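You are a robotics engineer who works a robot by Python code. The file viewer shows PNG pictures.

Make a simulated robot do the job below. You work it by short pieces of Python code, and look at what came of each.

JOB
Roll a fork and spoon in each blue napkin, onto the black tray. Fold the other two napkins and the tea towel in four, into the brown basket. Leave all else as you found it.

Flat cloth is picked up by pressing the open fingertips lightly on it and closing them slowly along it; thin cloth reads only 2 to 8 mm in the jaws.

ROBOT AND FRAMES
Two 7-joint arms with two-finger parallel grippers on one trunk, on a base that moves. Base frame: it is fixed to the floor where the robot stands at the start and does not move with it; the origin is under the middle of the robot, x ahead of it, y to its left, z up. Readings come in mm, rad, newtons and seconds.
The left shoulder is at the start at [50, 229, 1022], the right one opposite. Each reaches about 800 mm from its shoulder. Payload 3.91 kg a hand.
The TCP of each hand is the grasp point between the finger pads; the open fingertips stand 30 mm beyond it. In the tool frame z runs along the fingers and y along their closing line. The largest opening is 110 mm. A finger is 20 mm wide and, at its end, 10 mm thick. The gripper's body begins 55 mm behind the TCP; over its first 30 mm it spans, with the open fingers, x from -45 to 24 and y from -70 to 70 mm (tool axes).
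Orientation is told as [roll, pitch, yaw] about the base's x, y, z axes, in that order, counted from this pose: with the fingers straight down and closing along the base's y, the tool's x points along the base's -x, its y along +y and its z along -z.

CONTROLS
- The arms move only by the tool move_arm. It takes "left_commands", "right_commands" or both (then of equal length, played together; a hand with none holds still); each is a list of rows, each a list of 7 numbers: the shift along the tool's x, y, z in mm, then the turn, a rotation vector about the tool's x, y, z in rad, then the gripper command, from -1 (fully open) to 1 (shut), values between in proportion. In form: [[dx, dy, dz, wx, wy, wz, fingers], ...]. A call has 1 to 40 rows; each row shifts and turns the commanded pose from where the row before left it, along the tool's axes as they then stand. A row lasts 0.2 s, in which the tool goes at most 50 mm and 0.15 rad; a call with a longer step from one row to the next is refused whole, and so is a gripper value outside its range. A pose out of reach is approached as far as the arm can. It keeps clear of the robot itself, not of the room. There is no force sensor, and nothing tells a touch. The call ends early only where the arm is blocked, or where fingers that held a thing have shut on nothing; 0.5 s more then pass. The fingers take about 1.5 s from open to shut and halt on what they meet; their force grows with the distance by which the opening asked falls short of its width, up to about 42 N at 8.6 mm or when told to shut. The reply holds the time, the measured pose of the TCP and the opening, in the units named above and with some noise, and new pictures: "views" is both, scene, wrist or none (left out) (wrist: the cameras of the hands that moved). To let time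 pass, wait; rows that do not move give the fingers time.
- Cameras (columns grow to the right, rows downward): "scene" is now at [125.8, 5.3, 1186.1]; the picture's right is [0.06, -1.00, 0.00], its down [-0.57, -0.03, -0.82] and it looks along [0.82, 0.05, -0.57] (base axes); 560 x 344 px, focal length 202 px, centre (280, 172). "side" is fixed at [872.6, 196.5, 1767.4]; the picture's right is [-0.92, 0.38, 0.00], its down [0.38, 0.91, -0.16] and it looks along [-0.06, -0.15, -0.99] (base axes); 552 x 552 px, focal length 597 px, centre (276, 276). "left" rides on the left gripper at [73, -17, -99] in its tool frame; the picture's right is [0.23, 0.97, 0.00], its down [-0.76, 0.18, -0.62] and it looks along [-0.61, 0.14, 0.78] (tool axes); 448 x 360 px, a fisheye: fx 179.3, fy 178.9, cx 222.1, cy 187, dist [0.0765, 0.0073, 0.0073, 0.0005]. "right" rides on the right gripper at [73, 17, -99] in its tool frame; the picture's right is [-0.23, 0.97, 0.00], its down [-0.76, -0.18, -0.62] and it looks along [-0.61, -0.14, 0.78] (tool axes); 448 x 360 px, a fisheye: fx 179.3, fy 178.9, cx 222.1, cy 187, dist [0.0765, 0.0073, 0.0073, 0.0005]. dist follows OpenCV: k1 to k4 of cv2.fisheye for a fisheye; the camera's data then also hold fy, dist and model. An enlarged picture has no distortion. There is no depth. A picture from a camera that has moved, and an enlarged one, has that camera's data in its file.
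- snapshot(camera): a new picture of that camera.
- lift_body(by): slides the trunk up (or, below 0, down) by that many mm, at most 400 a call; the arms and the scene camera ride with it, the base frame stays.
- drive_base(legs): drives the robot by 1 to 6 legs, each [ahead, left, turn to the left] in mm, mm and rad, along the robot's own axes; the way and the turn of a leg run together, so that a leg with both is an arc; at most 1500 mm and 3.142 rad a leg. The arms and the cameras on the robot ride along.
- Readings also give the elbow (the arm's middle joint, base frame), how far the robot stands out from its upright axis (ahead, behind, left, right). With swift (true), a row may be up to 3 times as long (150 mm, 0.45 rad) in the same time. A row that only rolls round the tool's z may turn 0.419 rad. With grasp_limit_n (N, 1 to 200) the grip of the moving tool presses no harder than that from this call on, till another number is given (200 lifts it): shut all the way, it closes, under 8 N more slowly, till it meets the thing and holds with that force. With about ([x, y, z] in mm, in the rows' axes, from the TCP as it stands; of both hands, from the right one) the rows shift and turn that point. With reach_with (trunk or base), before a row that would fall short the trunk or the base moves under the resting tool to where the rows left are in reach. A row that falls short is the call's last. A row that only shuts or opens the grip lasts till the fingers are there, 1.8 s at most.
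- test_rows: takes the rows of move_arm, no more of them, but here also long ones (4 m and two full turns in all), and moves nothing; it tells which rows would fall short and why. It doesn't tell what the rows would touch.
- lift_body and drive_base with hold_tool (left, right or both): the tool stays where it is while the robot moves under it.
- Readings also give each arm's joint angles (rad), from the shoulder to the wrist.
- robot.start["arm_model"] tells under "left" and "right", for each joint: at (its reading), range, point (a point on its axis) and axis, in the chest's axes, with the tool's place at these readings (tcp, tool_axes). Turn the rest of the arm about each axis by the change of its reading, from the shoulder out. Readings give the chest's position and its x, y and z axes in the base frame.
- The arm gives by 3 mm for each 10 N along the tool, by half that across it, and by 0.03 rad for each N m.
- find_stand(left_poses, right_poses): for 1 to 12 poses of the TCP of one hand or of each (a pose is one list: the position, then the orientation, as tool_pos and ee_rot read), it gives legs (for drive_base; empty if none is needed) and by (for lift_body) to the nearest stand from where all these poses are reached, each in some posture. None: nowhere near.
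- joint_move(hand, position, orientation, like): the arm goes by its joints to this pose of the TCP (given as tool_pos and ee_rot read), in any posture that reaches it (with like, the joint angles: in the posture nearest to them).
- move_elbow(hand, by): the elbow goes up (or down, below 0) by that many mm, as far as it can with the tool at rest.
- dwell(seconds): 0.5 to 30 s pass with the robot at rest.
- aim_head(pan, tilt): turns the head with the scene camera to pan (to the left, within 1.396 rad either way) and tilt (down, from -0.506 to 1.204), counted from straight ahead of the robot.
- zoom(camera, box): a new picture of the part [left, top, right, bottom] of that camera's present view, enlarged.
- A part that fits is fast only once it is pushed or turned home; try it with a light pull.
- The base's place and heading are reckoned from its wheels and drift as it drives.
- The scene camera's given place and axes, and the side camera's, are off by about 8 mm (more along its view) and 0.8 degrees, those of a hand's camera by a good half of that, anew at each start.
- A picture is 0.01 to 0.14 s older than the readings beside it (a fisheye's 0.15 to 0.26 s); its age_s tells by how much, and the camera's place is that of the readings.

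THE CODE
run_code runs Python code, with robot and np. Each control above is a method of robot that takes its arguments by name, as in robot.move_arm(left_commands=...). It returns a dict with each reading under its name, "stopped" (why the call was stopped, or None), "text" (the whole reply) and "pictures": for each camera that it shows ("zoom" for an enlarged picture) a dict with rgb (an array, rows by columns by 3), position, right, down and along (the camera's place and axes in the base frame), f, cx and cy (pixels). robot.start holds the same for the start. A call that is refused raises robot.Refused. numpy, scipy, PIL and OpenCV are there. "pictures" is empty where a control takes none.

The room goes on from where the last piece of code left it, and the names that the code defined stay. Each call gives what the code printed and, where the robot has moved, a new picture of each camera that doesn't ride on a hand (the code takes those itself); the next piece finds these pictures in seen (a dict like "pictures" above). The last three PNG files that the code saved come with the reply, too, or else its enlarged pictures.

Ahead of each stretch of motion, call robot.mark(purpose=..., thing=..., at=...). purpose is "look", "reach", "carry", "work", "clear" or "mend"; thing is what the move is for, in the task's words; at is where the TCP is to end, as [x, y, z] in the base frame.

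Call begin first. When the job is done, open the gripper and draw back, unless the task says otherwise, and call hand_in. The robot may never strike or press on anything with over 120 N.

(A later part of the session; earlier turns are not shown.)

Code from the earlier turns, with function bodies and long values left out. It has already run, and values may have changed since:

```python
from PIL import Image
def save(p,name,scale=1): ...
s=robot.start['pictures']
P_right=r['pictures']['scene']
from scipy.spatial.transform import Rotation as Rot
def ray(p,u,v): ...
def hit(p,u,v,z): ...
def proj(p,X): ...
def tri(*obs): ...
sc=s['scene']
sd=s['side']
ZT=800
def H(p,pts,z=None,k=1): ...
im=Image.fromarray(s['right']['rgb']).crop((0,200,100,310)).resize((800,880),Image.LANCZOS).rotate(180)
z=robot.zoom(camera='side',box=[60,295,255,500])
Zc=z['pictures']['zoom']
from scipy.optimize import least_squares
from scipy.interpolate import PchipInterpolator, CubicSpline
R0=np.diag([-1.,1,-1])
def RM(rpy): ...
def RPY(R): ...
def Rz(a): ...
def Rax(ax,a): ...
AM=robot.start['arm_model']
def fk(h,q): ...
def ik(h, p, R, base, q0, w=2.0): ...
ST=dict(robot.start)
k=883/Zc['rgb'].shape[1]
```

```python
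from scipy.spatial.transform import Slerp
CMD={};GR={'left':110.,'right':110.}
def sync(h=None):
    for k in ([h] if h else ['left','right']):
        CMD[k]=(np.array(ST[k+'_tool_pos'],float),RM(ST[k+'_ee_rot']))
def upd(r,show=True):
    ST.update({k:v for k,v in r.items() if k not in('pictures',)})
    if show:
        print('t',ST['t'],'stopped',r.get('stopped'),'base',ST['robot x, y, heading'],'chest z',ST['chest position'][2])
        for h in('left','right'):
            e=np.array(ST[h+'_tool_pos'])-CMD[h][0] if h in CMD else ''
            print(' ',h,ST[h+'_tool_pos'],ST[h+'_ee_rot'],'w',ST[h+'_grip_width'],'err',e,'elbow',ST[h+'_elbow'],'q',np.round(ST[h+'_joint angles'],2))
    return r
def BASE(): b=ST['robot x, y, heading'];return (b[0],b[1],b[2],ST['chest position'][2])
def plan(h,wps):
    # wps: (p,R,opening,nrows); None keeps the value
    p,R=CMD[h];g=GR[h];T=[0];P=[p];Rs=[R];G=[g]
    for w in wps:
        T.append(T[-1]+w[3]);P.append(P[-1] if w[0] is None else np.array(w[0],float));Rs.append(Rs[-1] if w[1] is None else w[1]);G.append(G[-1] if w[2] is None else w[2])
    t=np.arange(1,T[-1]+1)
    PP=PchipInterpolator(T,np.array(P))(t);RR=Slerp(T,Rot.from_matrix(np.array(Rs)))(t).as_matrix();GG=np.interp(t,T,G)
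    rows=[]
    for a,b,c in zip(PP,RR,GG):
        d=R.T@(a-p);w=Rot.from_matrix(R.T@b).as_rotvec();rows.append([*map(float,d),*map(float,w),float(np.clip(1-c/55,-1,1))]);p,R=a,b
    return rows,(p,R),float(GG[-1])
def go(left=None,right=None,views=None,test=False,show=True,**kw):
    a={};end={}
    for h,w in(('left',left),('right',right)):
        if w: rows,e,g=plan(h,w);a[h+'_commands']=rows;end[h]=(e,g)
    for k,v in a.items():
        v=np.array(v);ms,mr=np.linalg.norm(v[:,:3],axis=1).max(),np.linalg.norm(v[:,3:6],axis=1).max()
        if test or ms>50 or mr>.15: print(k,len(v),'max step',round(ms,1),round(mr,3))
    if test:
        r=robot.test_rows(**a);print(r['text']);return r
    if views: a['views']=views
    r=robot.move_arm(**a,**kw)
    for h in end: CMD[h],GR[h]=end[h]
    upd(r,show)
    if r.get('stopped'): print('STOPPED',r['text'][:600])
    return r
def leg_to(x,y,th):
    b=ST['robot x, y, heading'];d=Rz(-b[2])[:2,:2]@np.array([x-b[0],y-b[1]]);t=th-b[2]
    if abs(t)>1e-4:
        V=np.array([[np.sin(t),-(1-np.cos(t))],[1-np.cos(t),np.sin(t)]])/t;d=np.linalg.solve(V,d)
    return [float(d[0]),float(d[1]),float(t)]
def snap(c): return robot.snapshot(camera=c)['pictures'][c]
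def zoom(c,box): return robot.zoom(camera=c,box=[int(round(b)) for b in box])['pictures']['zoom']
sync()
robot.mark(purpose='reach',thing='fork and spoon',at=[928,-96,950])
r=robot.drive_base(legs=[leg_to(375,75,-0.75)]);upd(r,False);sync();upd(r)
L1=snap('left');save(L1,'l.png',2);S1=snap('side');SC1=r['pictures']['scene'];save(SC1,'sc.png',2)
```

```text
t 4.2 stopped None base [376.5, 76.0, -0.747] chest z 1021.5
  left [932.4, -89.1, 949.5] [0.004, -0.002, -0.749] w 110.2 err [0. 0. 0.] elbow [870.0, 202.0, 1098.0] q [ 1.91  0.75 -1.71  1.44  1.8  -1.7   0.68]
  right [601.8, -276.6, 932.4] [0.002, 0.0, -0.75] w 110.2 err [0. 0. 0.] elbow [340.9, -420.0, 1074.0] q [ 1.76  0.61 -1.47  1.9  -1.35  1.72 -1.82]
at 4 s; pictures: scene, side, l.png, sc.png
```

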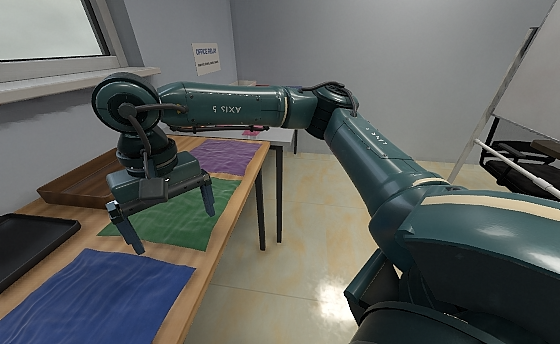

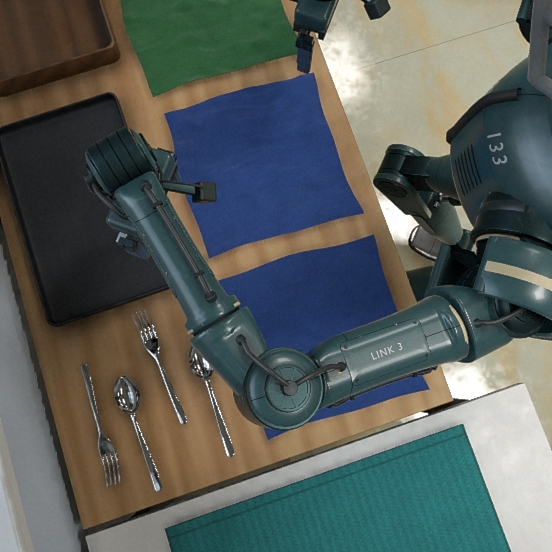

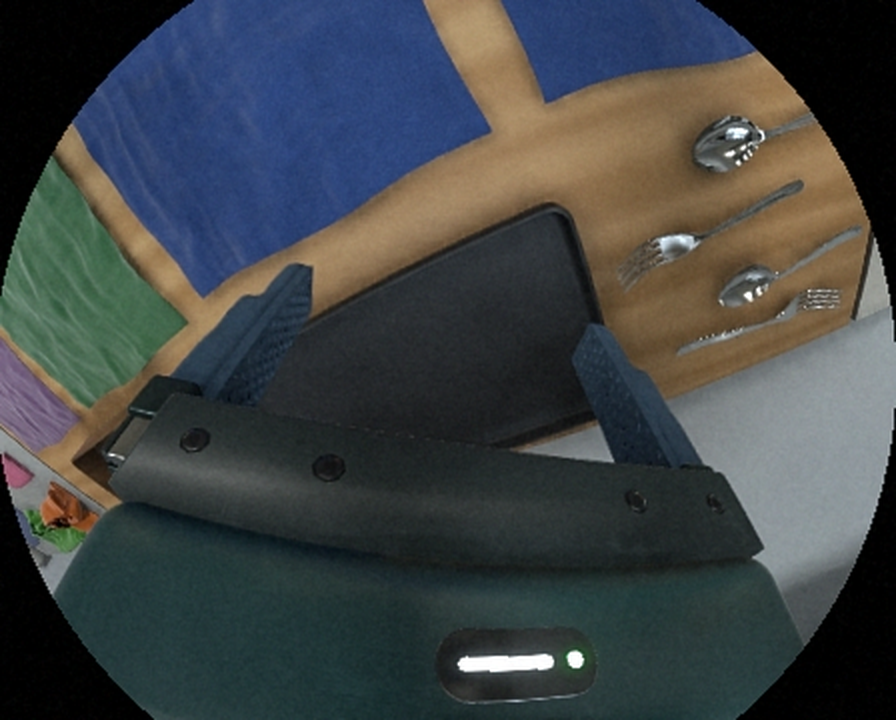

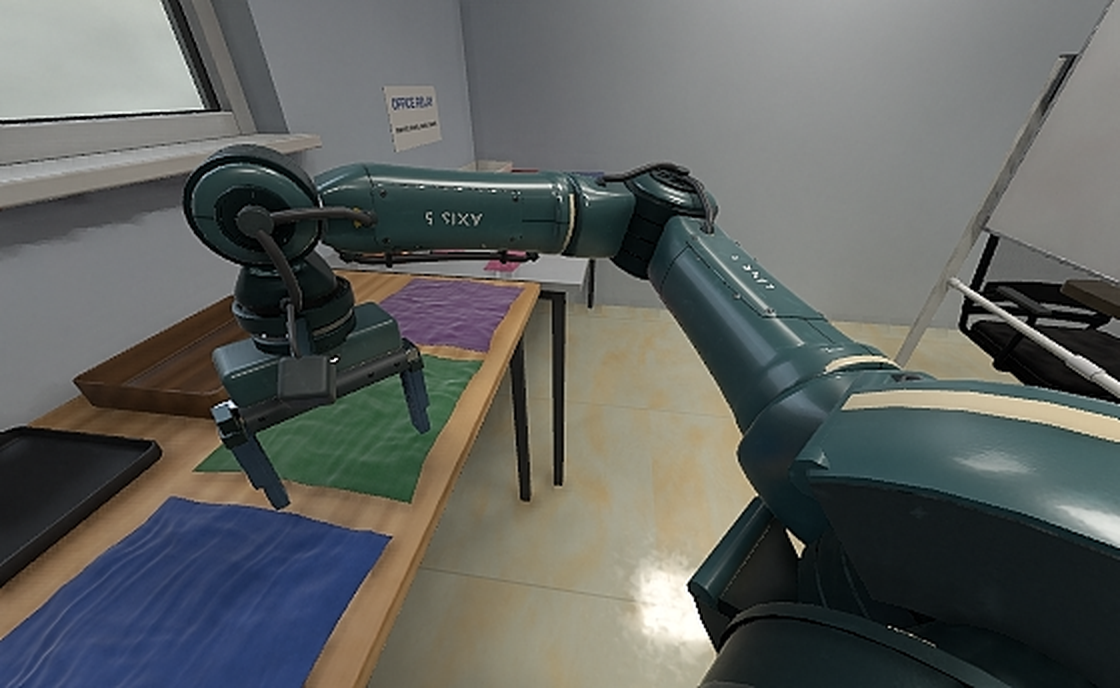

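```python
H(L1,dict(A_fr=(546,103),B_fl=(493,133),B_fr=(203,298),G_fl=(188,324),f1_end=(803,184),f2_end=(677,352),sp2_end=(861,232)),k=2)
for n,X in dict(a=(10,55,30),b=(10,-55,30),c=(-10,55,30),d=(-10,-55,30)).items():
    p,R=CMD['left'];print(n,proj(L1,p+R@np.array(X))*2)
def YAW(a,pitch=0,roll=0): return RM([roll,pitch,a])
robot.mark(purpose='reach',thing='spoon',at=[979,185,832])
r=go(left=[((979,185,900),YAW(-1.64),36,9)],views='wrist')
L2=snap('left');save(L2,'l.png',2)
```

```text
A_fr [885.    12.05 800.  ]
B_fl [887.15 -26.34 800.  ]
B_fr [ 866.15 -285.03  800.  ]
G_fl [ 873.87 -320.99  800.  ]
f1_end [1013.55  199.84  800.  ]
f2_end [1126.76   55.45  800.  ]
sp2_end [1087.    278.46  800.  ]
a [[571.   329.86]]
b [[312.08 276.21]]
c [[553.12 365.54]]
d [[310.74 318.9 ]]
t 6.5 stopped None base [377.0, 76.0, -0.747] chest z 1021.6
  left [979.3, 185.1, 900.3] [0.0, -0.003, -1.642] w 35.7 err [0.3 0.1 0.3] elbow [800.8, 419.9, 1029.0] q [ 1.84  1.54 -1.63  1.78  1.63 -1.77 -0.65]
  right [602.0, -276.7, 932.5] [0.002, -0.002, -0.752] w 110.2 err [ 0.2 -0.1  0.1] elbow [342.0, -419.7, 1074.0] q [ 1.76  0.61 -1.47  1.9  -1.35  1.72 -1.82]
at 6 s; pictures: scene, side, l.png
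```

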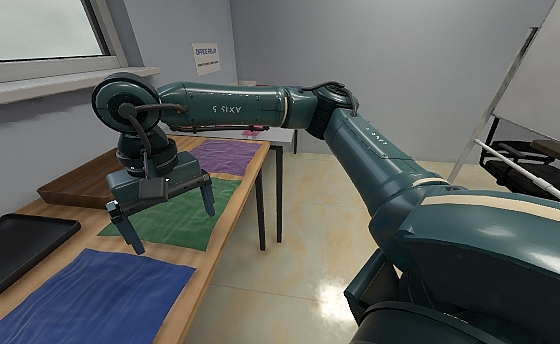

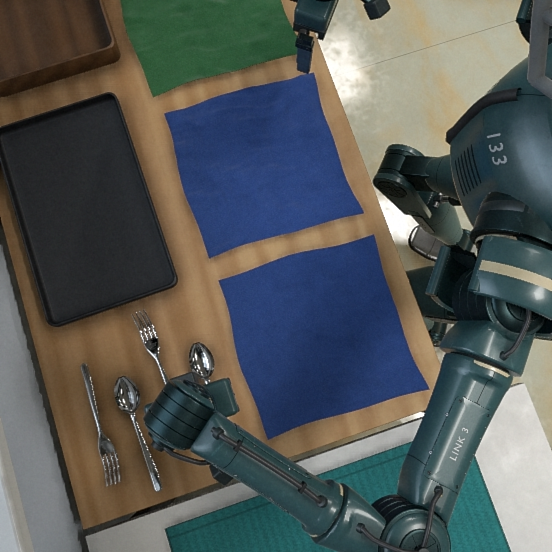

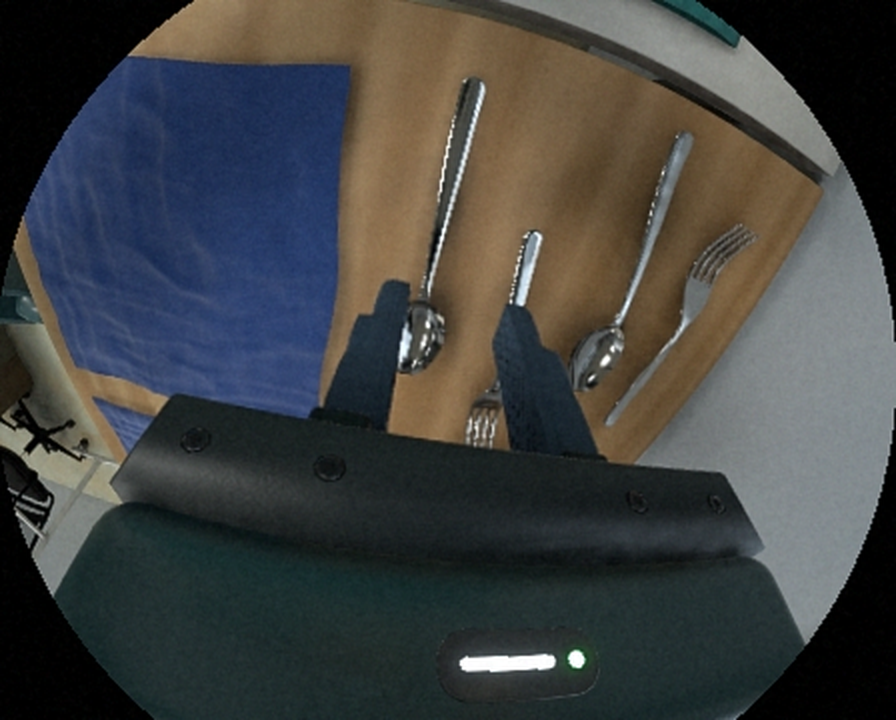

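```python
Z2=zoom('left',[170,110,290,200]);print({a:b for a,b in Z2.items() if a!='rgb'},Z2['rgb'].shape);save(Z2,'z1.png',2)
Z2b=zoom('left',[160,20,390,220]);save(Z2b,'z2.png',2.5)
save(L1,'l1.png',3)
p,R=CMD['left']
for X in [(10,17.85,30),(10,-17.85,30),(-10,17.85,30),(-10,-17.85,30),(10,27.85,30),(10,-27.85,30)]: print(X,proj(Z2,np.array(ST['left_tool_pos'])+RM(ST['left_ee_rot'])@np.array(X))*2)
```

```text
{'position': array([967.6, 260.3, 998.7]), 'right': array([ 0.99,  0.16, -0.  ]), 'down': array([ 0.12, -0.77,  0.63]), 'along': array([ 0.1 , -0.62, -0.78]), 'f': 617.6, 'cx': 192.5, 'cy': 345.7, 'age_s': 0.16} (448, 448, 3)
(10, 17.85, 30) [[550.07 474.92]]
(10, -17.85, 30) [[247.76 410.52]]
(-10, 17.85, 30) [[501.22 611.94]]
(-10, -17.85, 30) [[221.49 557.32]]
(10, 27.85, 30) [[630.96 492.15]]
(10, -27.85, 30) [[159.07 391.63]]
at 6 s; pictures: z1.png, z2.png, l1.png
```

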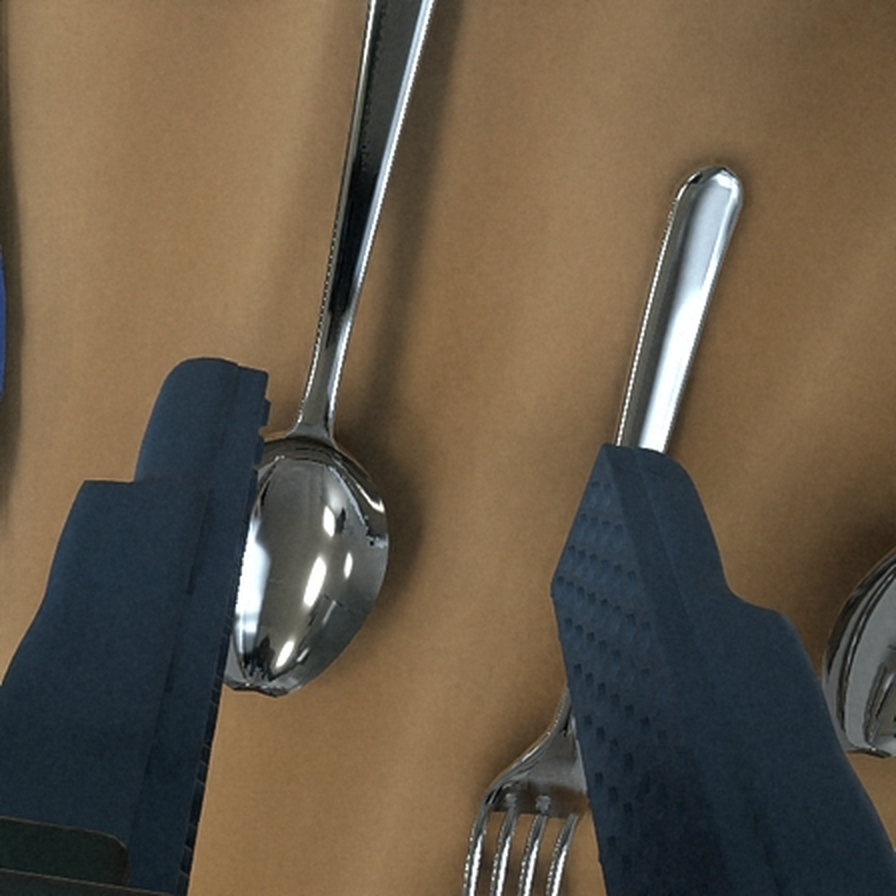

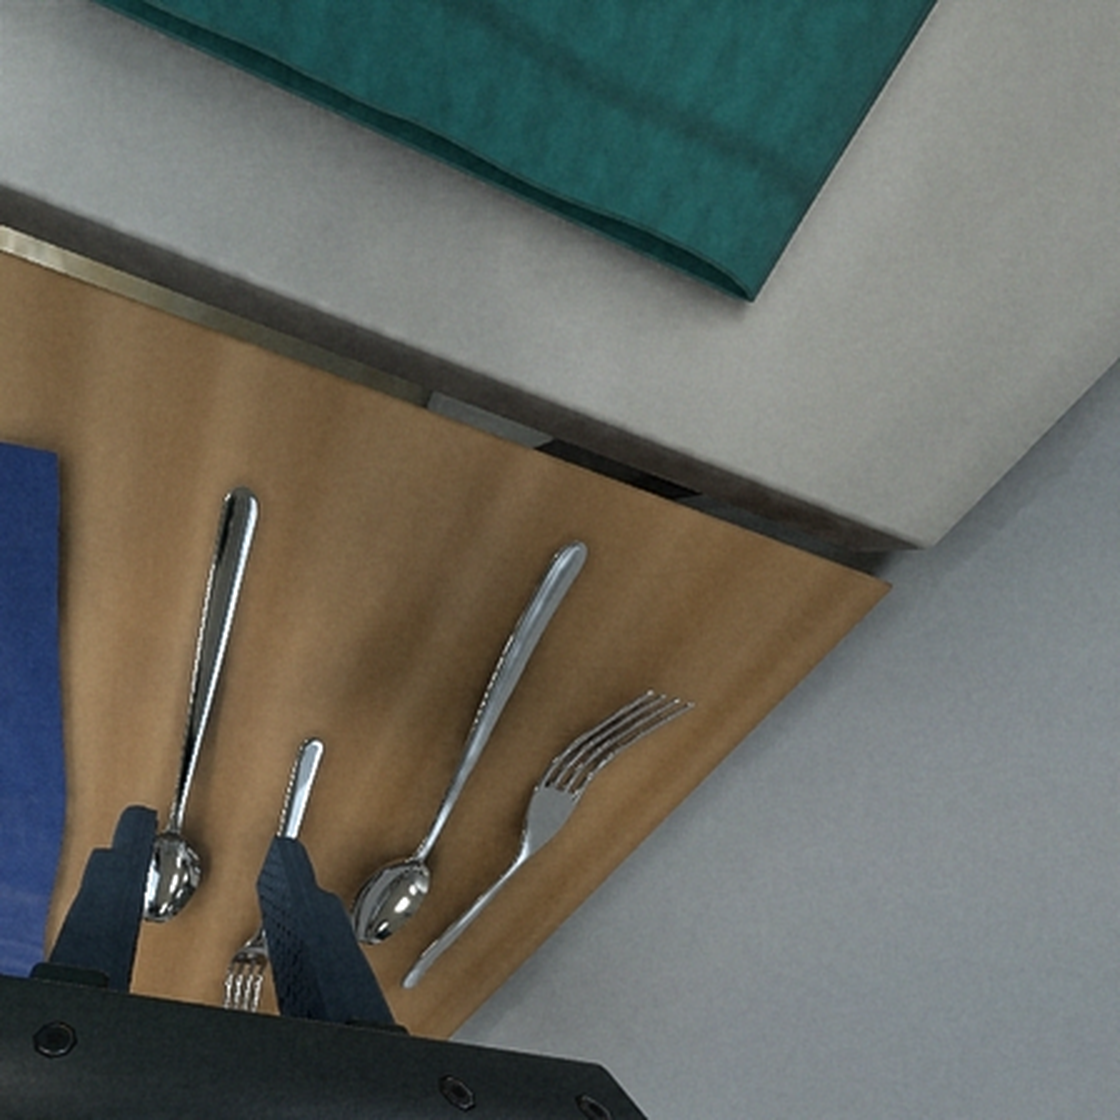

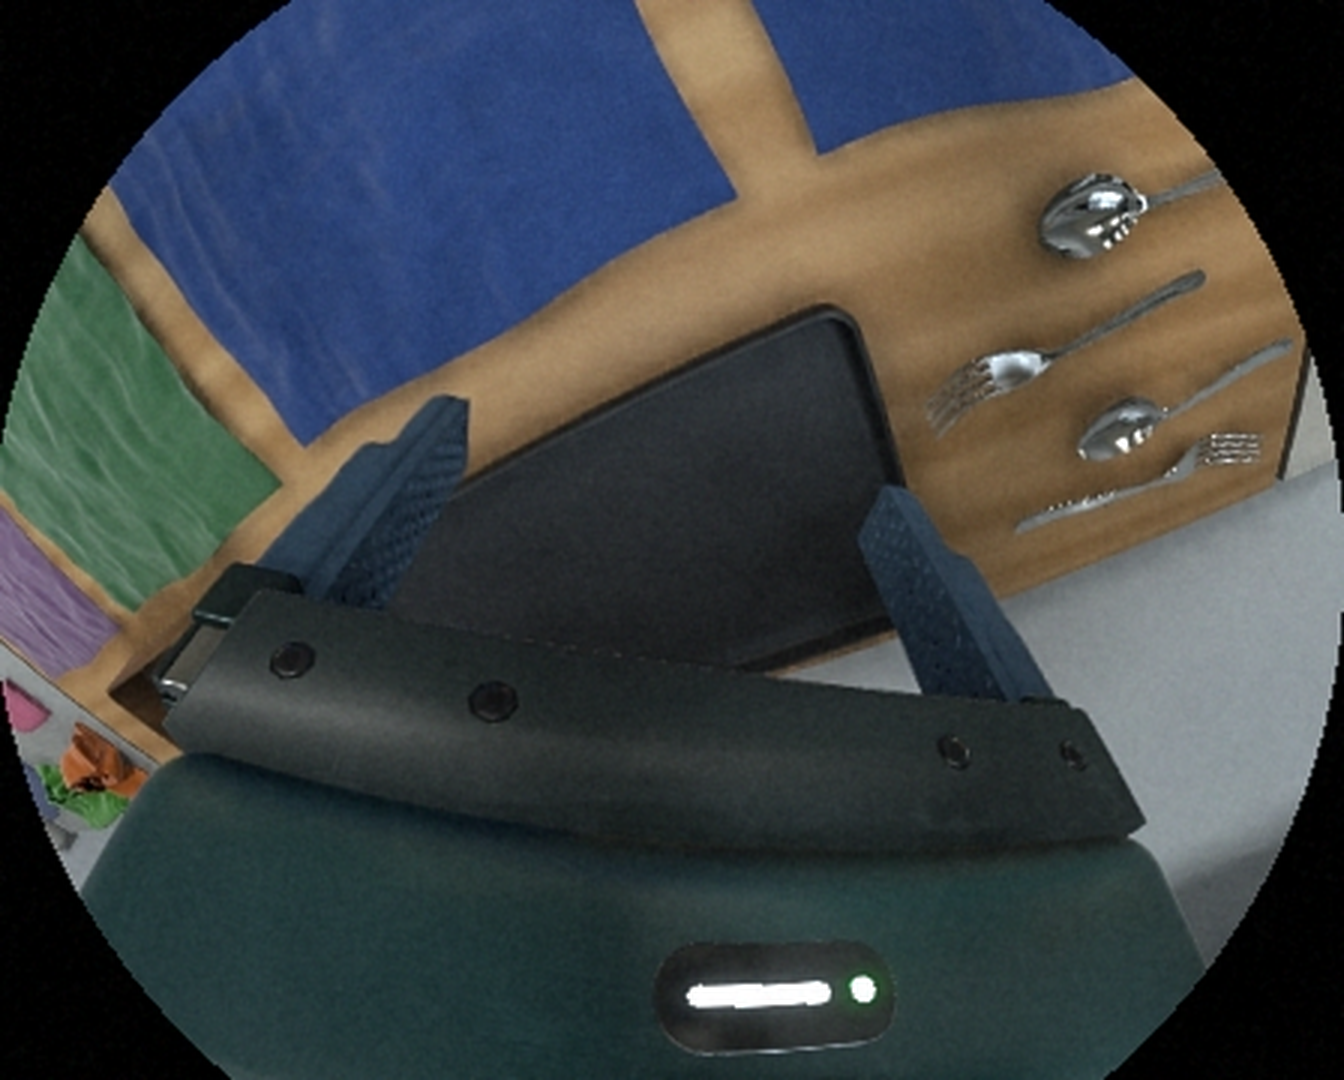

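```python
def corr(p,c):
    Rc=np.stack([p['right'],p['down'],p['along']],1).astype(float);U,_,Vt=np.linalg.svd(Rc);Rc=U@Vt
    R2=Rc@Rot.from_rotvec(c[3:]).as_matrix();q=dict(p);q['position']=np.array(p['position'])+Rc@c[:3];q['right'],q['down'],q['along']=R2.T;return q
poseL1=(np.array([932.4,-89.1,949.5]),RM([0.004,-0.002,-0.749]));poseL2=(np.array(ST['left_tool_pos']),RM(ST['left_ee_rot']))
OB=[]
def add(cam,p,k,d):
    for n,(u,v) in d.items(): OB.append((cam,p,n,u/k,v/k))
add('side',sd,2,dict(A_fr=(438,561),B_fl=(419,517),B_fr=(329,227),G_fl=(306,193),A_fl=(537,879),tab_fl=(168,1058)))
add('side',Zc,883/552,dict(sp1_end=(759,697),f1_end=(555,555),sp2_end=(449,846),f2_end=(123,294),sp1_tip=(612,204),sp2_tip=(288,349),sp1_neck=(655,365),sp2_neck=(335,515)))
add('left',L1,3,dict(A_fr=(819,155),B_fl=(739,197),B_fr=(304,447),G_fl=(283,486),f1_end=(1205,275),f2_end=(1016,529),sp2_end=(1292,346),sp2_tip=(1078,449)))
add('left',Z2b,2.5,dict(A_fl=(57,453),sp1_end=(243,487),f1_end=(314,739),sp2_end=(579,543),f2_end=(406,989),tab_fl=(892,586),sp1_tip=(156,921),sp2_tip=(368,943),sp1_neck=(176,829),sp2_neck=(421,858)))
FO=[(L1,poseL1,(10,-55.8,30),(469/3,399/3)),(L1,poseL1,(10,55.8,30),(883/3,486/3)),(L1,poseL1,(-10,55.8,30),(857/3,538/3)),
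    (Z2,poseL2,(10,-18.6,30),(267/2,372/2)),(Z2,poseL2,(10,18.6,30),(603/2,444/2)),(Z2,poseL2,(-10,18.6,30),(551/2,590/2))]
names=sorted({o[2] for o in OB})
dz={n:(2.,1.) for n in names};dz.update(tab_fl=(0,.2),sp1_tip=(10,5),sp2_tip=(10,5),sp1_neck=(10,5),sp2_neck=(10,5))
X0={}
for cam,p,n,u,v in OB:
    if cam=='side': X0[n]=hit(p,u,v,802)
def res(x):
    C={'left':x[:6],'side':x[6:12]};zt=x[12];P=dict(zip(names,x[13:].reshape(-1,3)));r=[]
    for cam,p,n,u,v in OB:
        sig=0.0025 if cam=='left' else 0.001
        r+=list((proj(corr(p,C[cam]),P[n])[0]-[u,v])/p['f']/sig)
    for p,(tp,R),X,uv in FO: r+=list((proj(corr(p,C['left']),tp+R@np.array(X))[0]-uv)/p['f']/0.004)
    for n in names: r.append((P[n][2]-zt-dz[n][0])/dz[n][1])
    r+=list(x[:3]/4)+list(x[3:6]/.007)+list(x[6:9]/10)+list(x[9:12]/.014)
    return np.array(r)
x0=np.r_[np.zeros(12),800,np.concatenate([X0[n] for n in names])]
f=least_squares(res,x0,x_scale=np.r_[[1]*3,[.002]*3,[1]*3,[.002]*3,np.ones(1+3*len(names))]);x=f.x
cov=np.linalg.inv(f.jac.T@f.jac)
print('cost',f.cost,len(f.fun));print(x[:3],x[3:6]*1000,x[6:9],x[9:12]*1000,'zt',x[12],np.sqrt(cov[12,12]))
for n,P in zip(names,x[13:].reshape(-1,3)): print(n,P)
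print(f.fun[:2*len(OB)+12])
CAL={'left':x[:6].copy(),'side':x[6:12].copy(),'right':np.zeros(6),'scene':np.zeros(6)}
```

```text
cost 21.47689661466529 102
[-2.8   2.49  8.36] [  3.69 -11.25  10.  ] [ 0.45 -6.43  2.05] [6.32 6.2  6.45] zt 782.1303073226683 1.1730329584154178
A_fl [914.06 278.48 784.19]
A_fr [890.57   8.55 783.95]
B_fl [891.   -31.42 784.23]
B_fr [ 866.32 -301.83  784.09]
G_fl [ 874.09 -339.04  783.96]
f1_end [1027.63  202.66  783.73]
f2_end [1143.73   49.43  784.59]
sp1_end [977.45 279.53 784.24]
sp1_neck [968.6  152.59 793.34]
sp1_tip [962.83  90.61 792.27]
sp2_end [1102.56  283.02  783.58]
sp2_neck [1096.33  157.23  798.22]
sp2_tip [1093.26   94.25  794.74]
tab_fl [1231.37  289.35  782.14]
[-0.38 -0.32  0.07  0.31  0.58 -0.12  0.09  0.35  0.44  0.76 -0.54 -0.56
  1.63 -0.17  1.84 -0.5   0.16 -0.59  0.15 -0.3  -1.79  0.4  -1.55  0.85
 -0.3  -0.04 -0.37 -0.08  0.17 -0.23 -0.17  0.06  0.23  0.4  -0.31  0.25
  0.18  0.92 -0.01  0.88  0.19 -0.95  0.4   0.25 -0.01  0.23  0.59  0.22
  0.43  0.13  0.54  0.27 -0.26 -0.89 -0.07 -0.33 -1.17 -0.38 -1.46 -0.27
 -0.14 -0.11 -0.17 -0.23 -0.01  0.12  0.48 -1.53 -0.7   0.84  0.48  0.41
  0.16 -0.3  -0.17  0.15]
at 6 s; pictures: none, as the robot has not moved
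```

```python
ZT=782.
def C(p,cam): return corr(p,CAL[cam])
r=go(left=[((970.3,176,850),None,28,3),((970.3,176,814),None,28,4)])
Z3=zoom('left',[170,100,290,200]);save(Z3,'z1.png',2);pose3=(np.array(ST['left_tool_pos']),RM(ST['left_ee_rot']))
Z3b=zoom('left',[100,0,420,220]);save(Z3b,'z2.png',2.5)
```

```text
t 8.2 stopped None base [377.0, 76.0, -0.747] chest z 1021.6
  left [970.3, 175.9, 814.3] [-0.002, -0.004, -1.644] w 27.5 err [ 0.  -0.1  0.3] elbow [799.0, 422.0, 1021.0] q [ 1.67  1.55 -1.73  1.83  1.56 -1.52 -0.62]
  right [602.0, -276.6, 932.5] [0.002, -0.002, -0.752] w 110.2 err [0.2 0.  0.1] elbow [342.0, -419.7, 1074.0] q [ 1.76  0.61 -1.47  1.9  -1.35  1.72 -1.82]
at 8 s; pictures: scene, side, z1.png, z2.png
```

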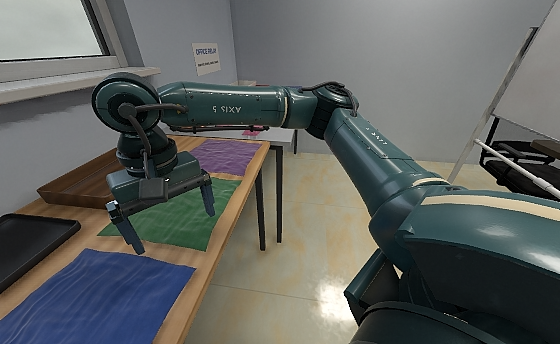

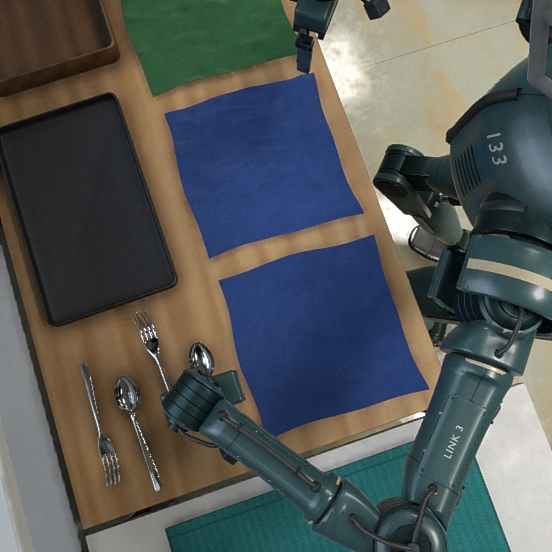

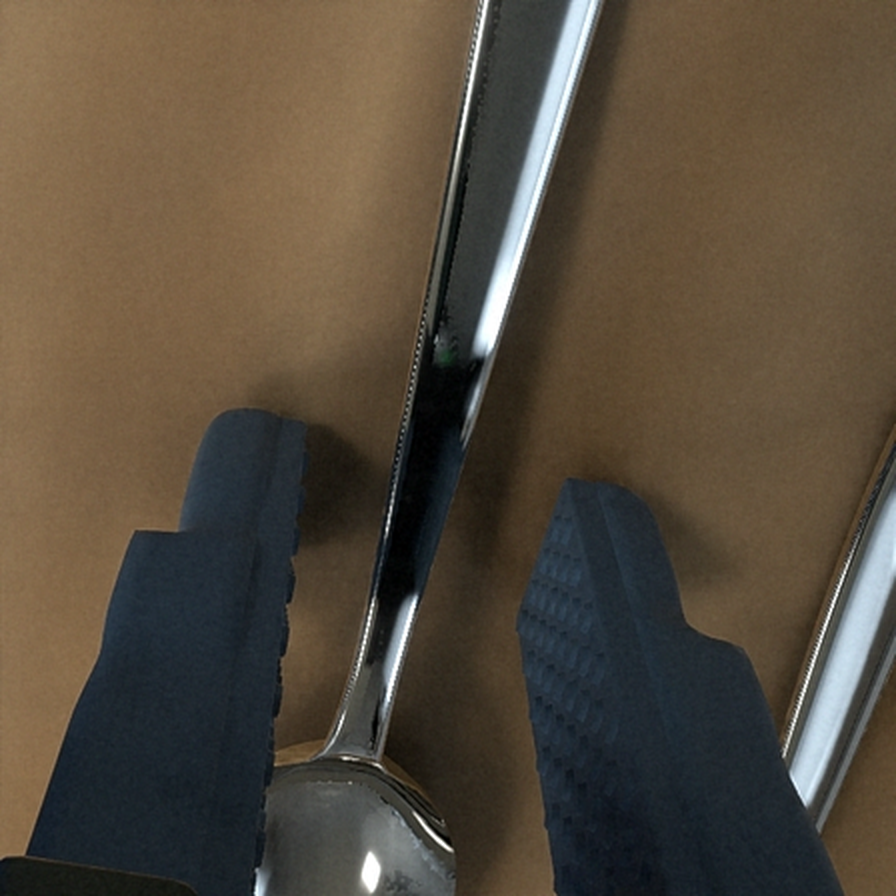

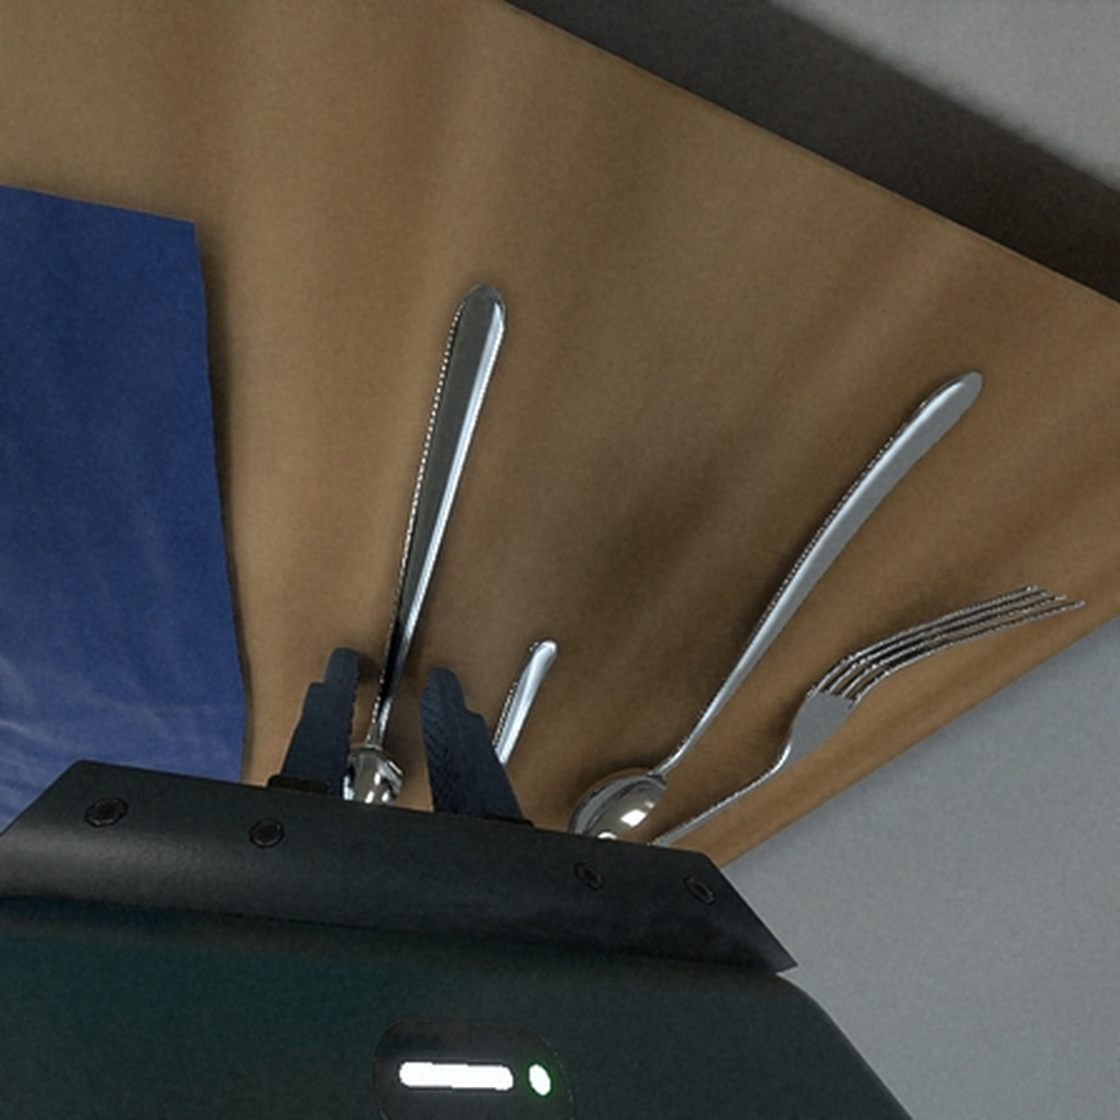

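```python
add('left',Z3b,2.5,dict(A_fl=(193,223),sp1_end=(484,285),f1_end=(550,641),sp2_end=(979,374),sp1_neck=(372,745),sp2_neck=(659,769)))
FO+=[(Z3,pose3,(10,-14.5,30),(306/2,423/2)),(Z3,pose3,(10,14.5,30),(568/2,478/2)),(Z3,pose3,(-10,14.5,30),(516/2,624/2))]
f=least_squares(res,x,x_scale=np.r_[[1]*3,[.002]*3,[1]*3,[.002]*3,np.ones(1+3*len(names))]);x=f.x
print('cost',f.cost,len(f.fun));print(x[:3],x[3:6]*1000,x[6:9],x[9:12]*1000,'zt',x[12])
CAL['left']=x[:6].copy();CAL['side']=x[6:12].copy();PT=dict(zip(names,x[13:].reshape(-1,3)));ZT=float(x[12])
sdc=C(sd,'side');Zcc=C(Zc,'side');kz=883/552
def hs(u,v,z=2,k=2): return hit(sdc,u/k,v/k,ZT+z)
NA=dict(nl=hs(858,778),nr=hs(748,469),fr=hs(438,561),fl=hs(537,879));NB=dict(nl=hs(727,427),nr=hs(627,146),fr=hs(329,227),fl=hs(419,517))
def frame(N):
    c=sum(N.values())/4;ey=(N['fl']+N['nl']-N['fr']-N['nr'])/2;ex=(N['fl']+N['fr']-N['nl']-N['nr'])/2
    return c,ex/np.linalg.norm(ex),ey/np.linalg.norm(ey),np.linalg.norm(ex),np.linalg.norm(ey)
for N in(NA,NB): print(N,frame(N))
CUT={n:hit(Zcc,u/kz,v/kz,ZT+z) for n,(u,v,z) in dict(sp1_tip=(612,204,10),sp1_neck=(655,365,11),sp1_end=(759,697,2),f1_tip=(357,71,10),f1_neck=(440,270,11),f1_end=(555,555,2),sp2_tip=(288,349,10),sp2_neck=(335,515,11),sp2_end=(449,846,2),f2_tip=(252,815,10),f2_neck=(194,590,11),f2_end=(123,294,2)).items()};print(CUT)
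r=go(left=[(None,None,0,1)])
cA,exA,eyA,LxA,LyA=frame(NA);cB,exB,eyB,LxB,LyB=frame(NB)
yawA=np.arctan2(eyA[1],eyA[0])-np.pi;yawB=np.arctan2(eyB[1],eyB[0])-np.pi;print(yawA,yawB)
pA=cA+exA*(LxA/2-85);pB=cB+exB*(LxB/2-85)
t=pA-9*eyA;robot.mark(purpose='carry',thing='spoon onto blue napkin',at=[t[0],t[1],817])
r=go(left=[((960,175,845),None,None,2),((t[0]+15,t[1]+1,850),YAW(yawA),None,4),((t[0],t[1],830),None,None,2),((t[0],t[1],817),None,None,2)])
save(zoom('left',[100,0,420,220]),'z2.png',2)
```

```text
cost 55.67166934971423 120
[-1.72  1.06  8.19] [ -6.64 -17.96   2.71] [ 1.1   1.29 -0.31] [16.8   5.07  2.96] zt 779.8561711475836
{'nl': array([642.24, 303.65, 781.86]), 'nr': array([617.81,  34.14, 781.86]), 'fr': array([890.08,   6.06, 781.86]), 'fl': array([912.94, 275.96, 781.86])} (array([765.76, 154.96, 781.86]), array([ 0.99, -0.1 ,  0.  ]), array([0.09, 1.  , 0.  ]), np.float64(272.91376678193456), np.float64(270.738877898713))
{'nl': array([619.08,  -6.45, 781.86]), 'nr': array([ 594.66, -278.05,  781.86]), 'fr': array([ 867.68, -308.21,  781.86]), 'fl': array([890.86, -35.04, 781.86])} (array([ 743.07, -156.94,  781.86]), array([ 0.99, -0.11,  0.  ]), array([0.09, 1.  , 0.  ]), np.float64(273.9794661630257), np.float64(273.42312153393544))
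{'sp1_tip': array([960.86,  88.82, 789.86]), 'sp1_neck': array([967.87, 150.96, 790.86]), 'sp1_end': array([977.83, 277.6 , 781.86]), 'f1_tip': array([1032.05,    4.13,  789.86]), 'f1_neck': array([1029.41,   86.95,  790.86]), 'f1_end': array([1028.73,  200.93,  781.86]), 'sp2_tip': array([1092.39,   92.27,  789.86]), 'sp2_neck': array([1097.04,  156.  ,  790.86]), 'sp2_end': array([1101.79,  282.34,  781.86]), 'f2_tip': array([1161.93,  243.92,  789.86]), 'f2_neck': array([1154.17,  161.18,  790.86]), 'f2_end': array([1144.65,   47.94,  781.86])}
t 9.0 stopped None base [377.0, 76.0, -0.747] chest z 1021.5
  left [970.4, 175.9, 814.1] [-0.001, -0.003, -1.642] w 5.4 err [ 0.1 -0.1  0.1] elbow [799.0, 422.0, 1021.0] q [ 1.67  1.55 -1.73  1.83  1.56 -1.51 -0.62]
  right [602.1, -276.6, 932.5] [0.002, -0.002, -0.752] w 110.2 err [0.3 0.  0.1] elbow [342.0, -419.7, 1074.0] q [ 1.76  0.61 -1.47  1.9  -1.35  1.72 -1.82]
-1.6582369852915329 -1.6579553564798917
t 11.4 stopped None base [377.0, 76.0, -0.747] chest z 1021.5
  left [816.4, 140.4, 817.4] [-0.005, -0.005, -1.656] w 5.4 err [ 0.23 -0.33  0.4 ] elbow [781.9, 439.0, 1020.0] q [ 1.6   1.63 -1.66  2.4   1.53 -1.53 -0.14]
  right [602.1, -276.6, 932.5] [0.002, -0.002, -0.752] w 110.2 err [0.3 0.  0.1] elbow [342.0, -419.7, 1074.0] q [ 1.76  0.61 -1.47  1.9  -1.35  1.72 -1.82]
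at 11 s; pictures: scene, side, z2.png
```

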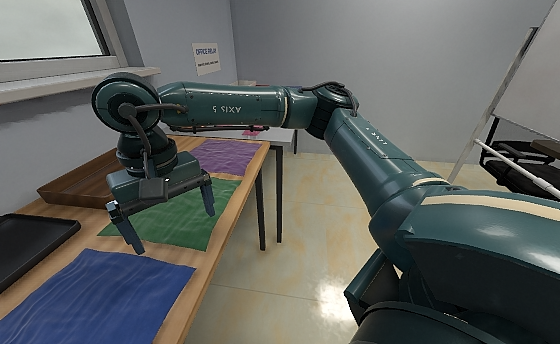

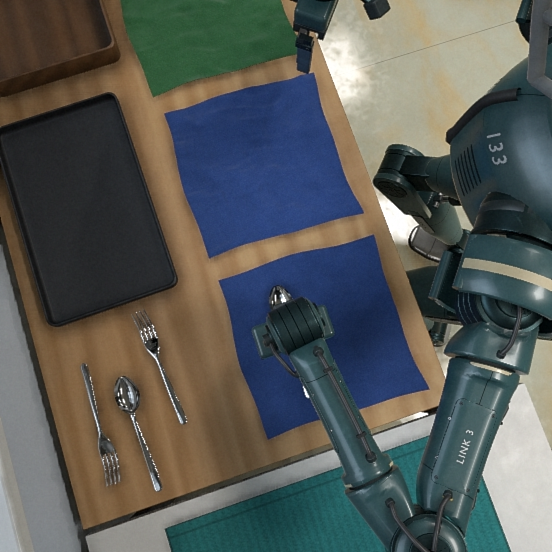

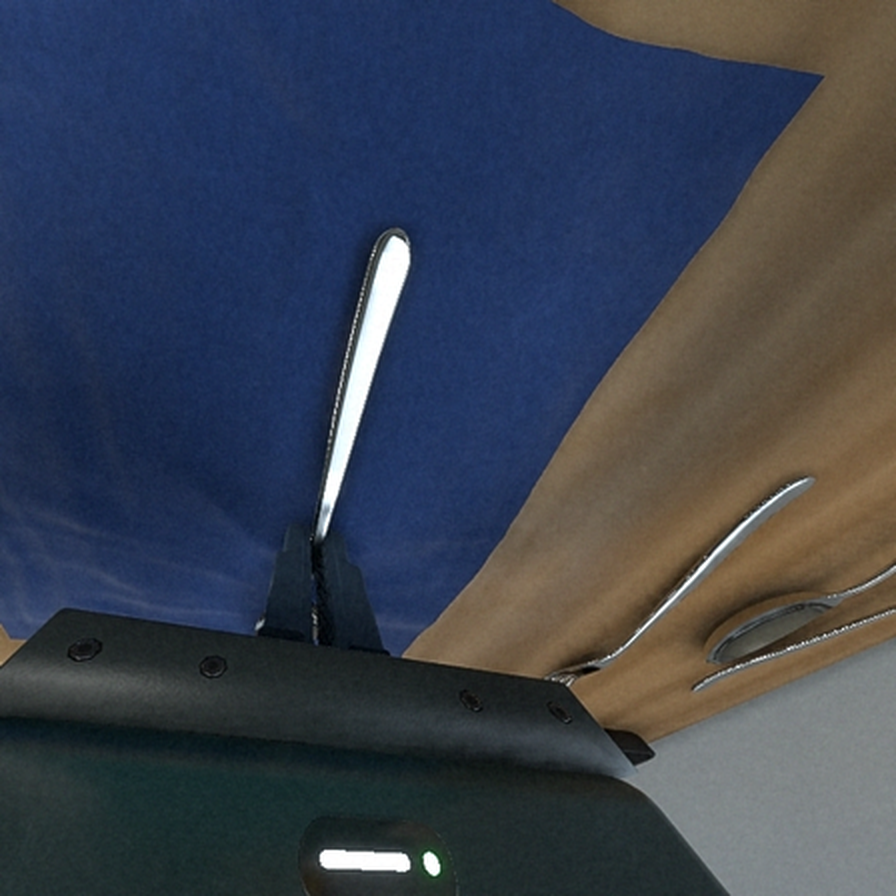

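```python
def gyaw(a,b): d=CUT[b]-CUT[a];return np.arctan2(d[1],d[0])-np.pi
def gpt(n,d):
    u=CUT[n+'_end']-CUT[n+'_neck'];u[2]=0;u/=np.linalg.norm(u);return CUT[n+'_neck']+u*d
p=CMD['left'][0]
r=go(left=[((p[0],p[1],815.5),None,None,1),(None,None,22,2)],show=False)
g=gpt('f1',20);yw=gyaw('f1_tip','f1_end');print(g,yw)
robot.mark(purpose='reach',thing='fork',at=[g[0],g[1],813])
r=go(left=[((p[0]+3,p[1],852),None,28,2),((g[0]-25,g[1]+3,858),YAW(yw),28,5),((g[0],g[1],835),None,None,2),((g[0],g[1],813),None,None,3)])
save(zoom('left',[170,100,290,200]),'z1.png',1.5);save(zoom('side',[210,230,440,450]),'z2.png',1.5)
```

```text
[1029.29  106.95  790.86] -1.5539183831182413
left_commands 12 max step 50.7 0.021
Traceback (most recent call last):
  File "code15", line 9, in <module>
    r=go(left=[((p[0]+3,p[1],852),None,28,2),((g[0]-25,g[1]+3,858),YAW(yw),28,5),((g[0],g[1],835),None,None,2),((g[0],g[1],813),None,None,3)])
  File "code9", line 37, in go
    r=robot.move_arm(**a,**kw)
Refused: row 5 steps farther than a row can; nothing moved
at 12 s; pictures: scene, side
```

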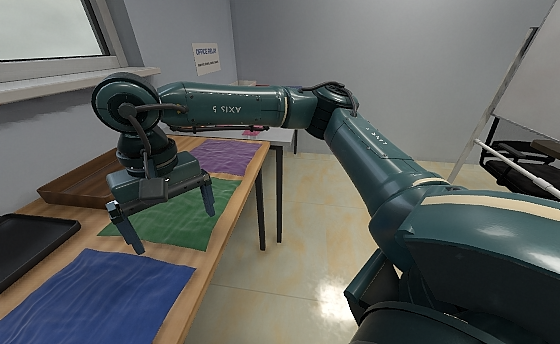

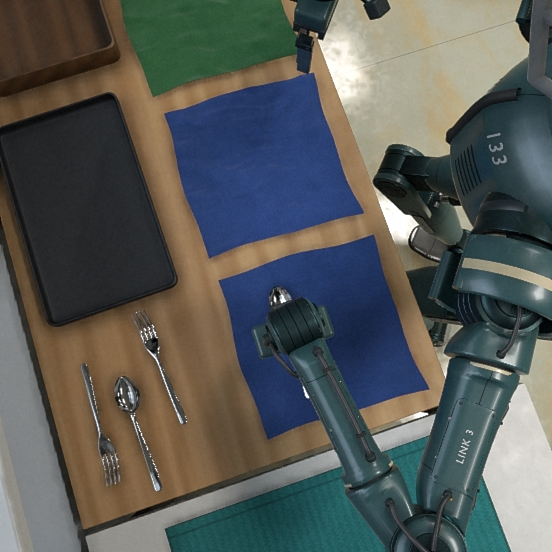

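```python
_go=go
def go(left=None,right=None,vmax=48,**kw):
    W={h:[list(x) for x in w] for h,w in(('left',left),('right',right)) if w}
    for it in range(60):
        bad=set()
        for h,w in W.items():
            v=np.array(plan(h,w)[0]);T=np.cumsum([x[3] for x in w])
            for i in np.where((np.linalg.norm(v[:,:3],axis=1)>vmax)|(np.linalg.norm(v[:,3:6],axis=1)>.148))[0]: bad.add(int(np.searchsorted(T,i+1)))
        if not bad: break
        for w in W.values():
            for i in bad: w[i][3]+=1
    return _go(**W,**kw)
r=go(left=[((p[0]+3,p[1],852),None,28,2),((g[0]-25,g[1]+3,858),YAW(yw),28,5),((g[0],g[1],835),None,None,2),((g[0],g[1],813),None,None,3)])
save(zoom('left',[170,100,290,200]),'z1.png',1.5);save(zoom('side',[210,230,440,450]),'z2.png',1.5)
```

```text
t 15.3 stopped None base [377.0, 76.0, -0.747] chest z 1021.2
  left [1029.6, 106.8, 812.3] [0.0, -0.003, -1.557] w 28.6 err [ 0.31 -0.15 -0.7 ] elbow [848.9, 346.8, 1023.3] q [ 1.6   1.26 -1.67  1.51  1.59 -1.5  -0.56]
  right [602.1, -276.6, 932.5] [0.002, -0.002, -0.752] w 110.2 err [0.3 0.  0.1] elbow [342.2, -420.1, 1075.0] q [ 1.77  0.61 -1.47  1.9  -1.35  1.71 -1.82]
at 15 s; pictures: scene, side, z1.png, z2.png
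```

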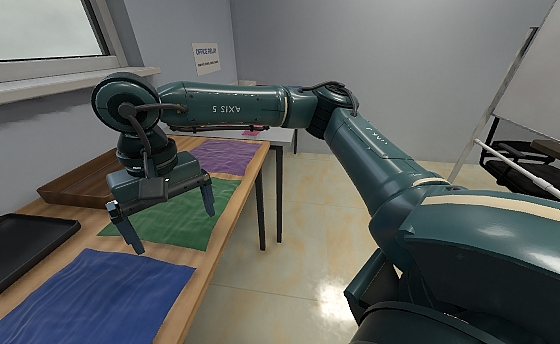

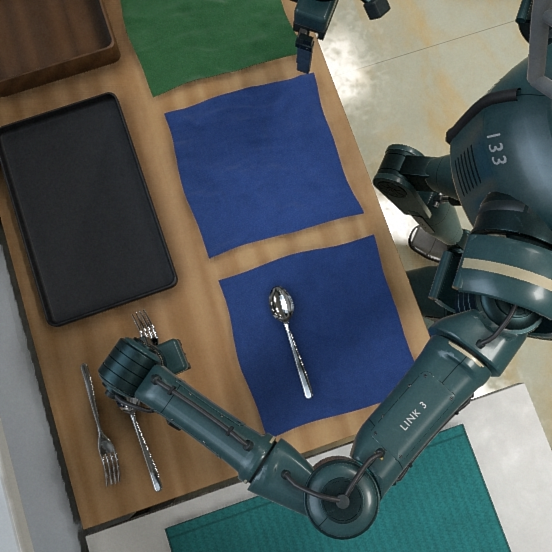

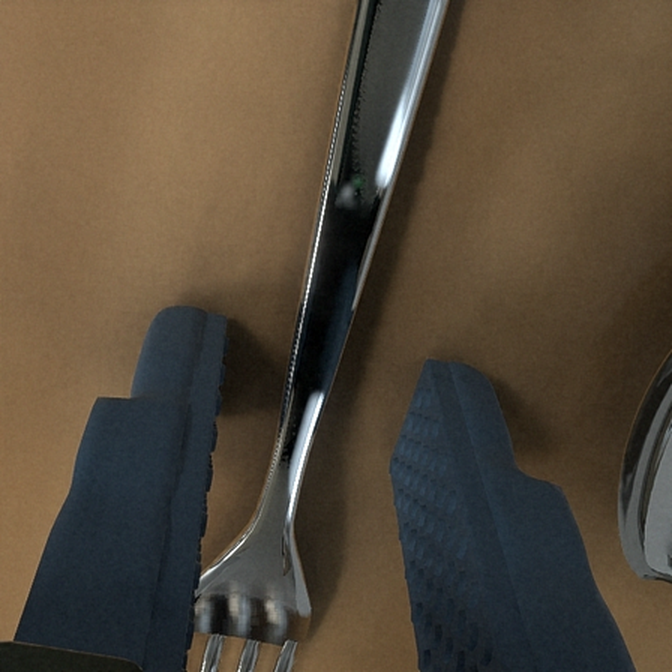

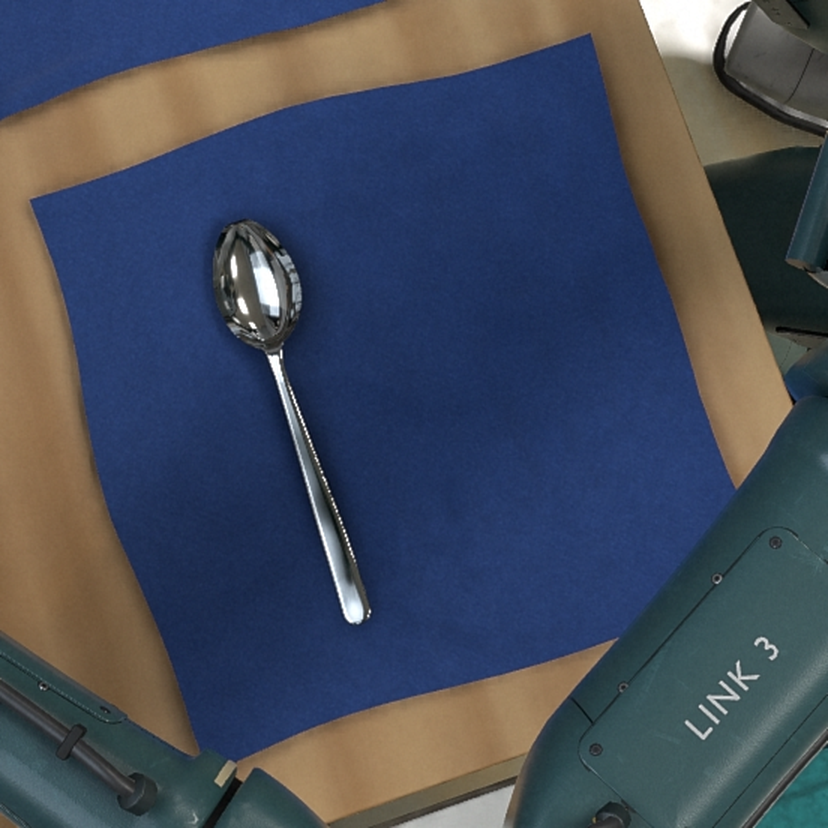

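```python
r=go(left=[(None,None,0,1)],show=False);print(ST['left_grip_width'])
t=pA+5*eyA+4.5*exA;Rf=Rax(exA,-0.065)@YAW(yawA-0.075)
robot.mark(purpose='carry',thing='fork onto blue napkin',at=[t[0],t[1],824])
r=go(left=[((g[0]-8,g[1]+2,848),None,None,2),((t[0]+20,t[1]-3,856),Rf,None,5),((t[0],t[1],836),None,None,2),((t[0],t[1],824),None,None,2)])
save(zoom('left',[150,40,330,220]),'z1.png',2);save(zoom('side',[230,260,350,410]),'z2.png',1.2)
```

```text
6.5
t 18.9 stopped None base [377.0, 76.0, -0.747] chest z 1021.9
  left [822.0, 153.8, 825.6] [0.002, -0.065, -1.729] w 6.5 err [ 0.13 -0.42  1.6 ] elbow [758.1, 459.1, 1016.2] q [ 1.69  1.73 -1.71  2.4   1.56 -1.51 -0.31]
  right [601.8, -276.6, 932.6] [0.002, -0.002, -0.752] w 110.2 err [0.  0.  0.2] elbow [341.9, -420.0, 1074.1] q [ 1.76  0.61 -1.47  1.9  -1.35  1.72 -1.82]
at 20 s; pictures: scene, side, z1.png, z2.png
```

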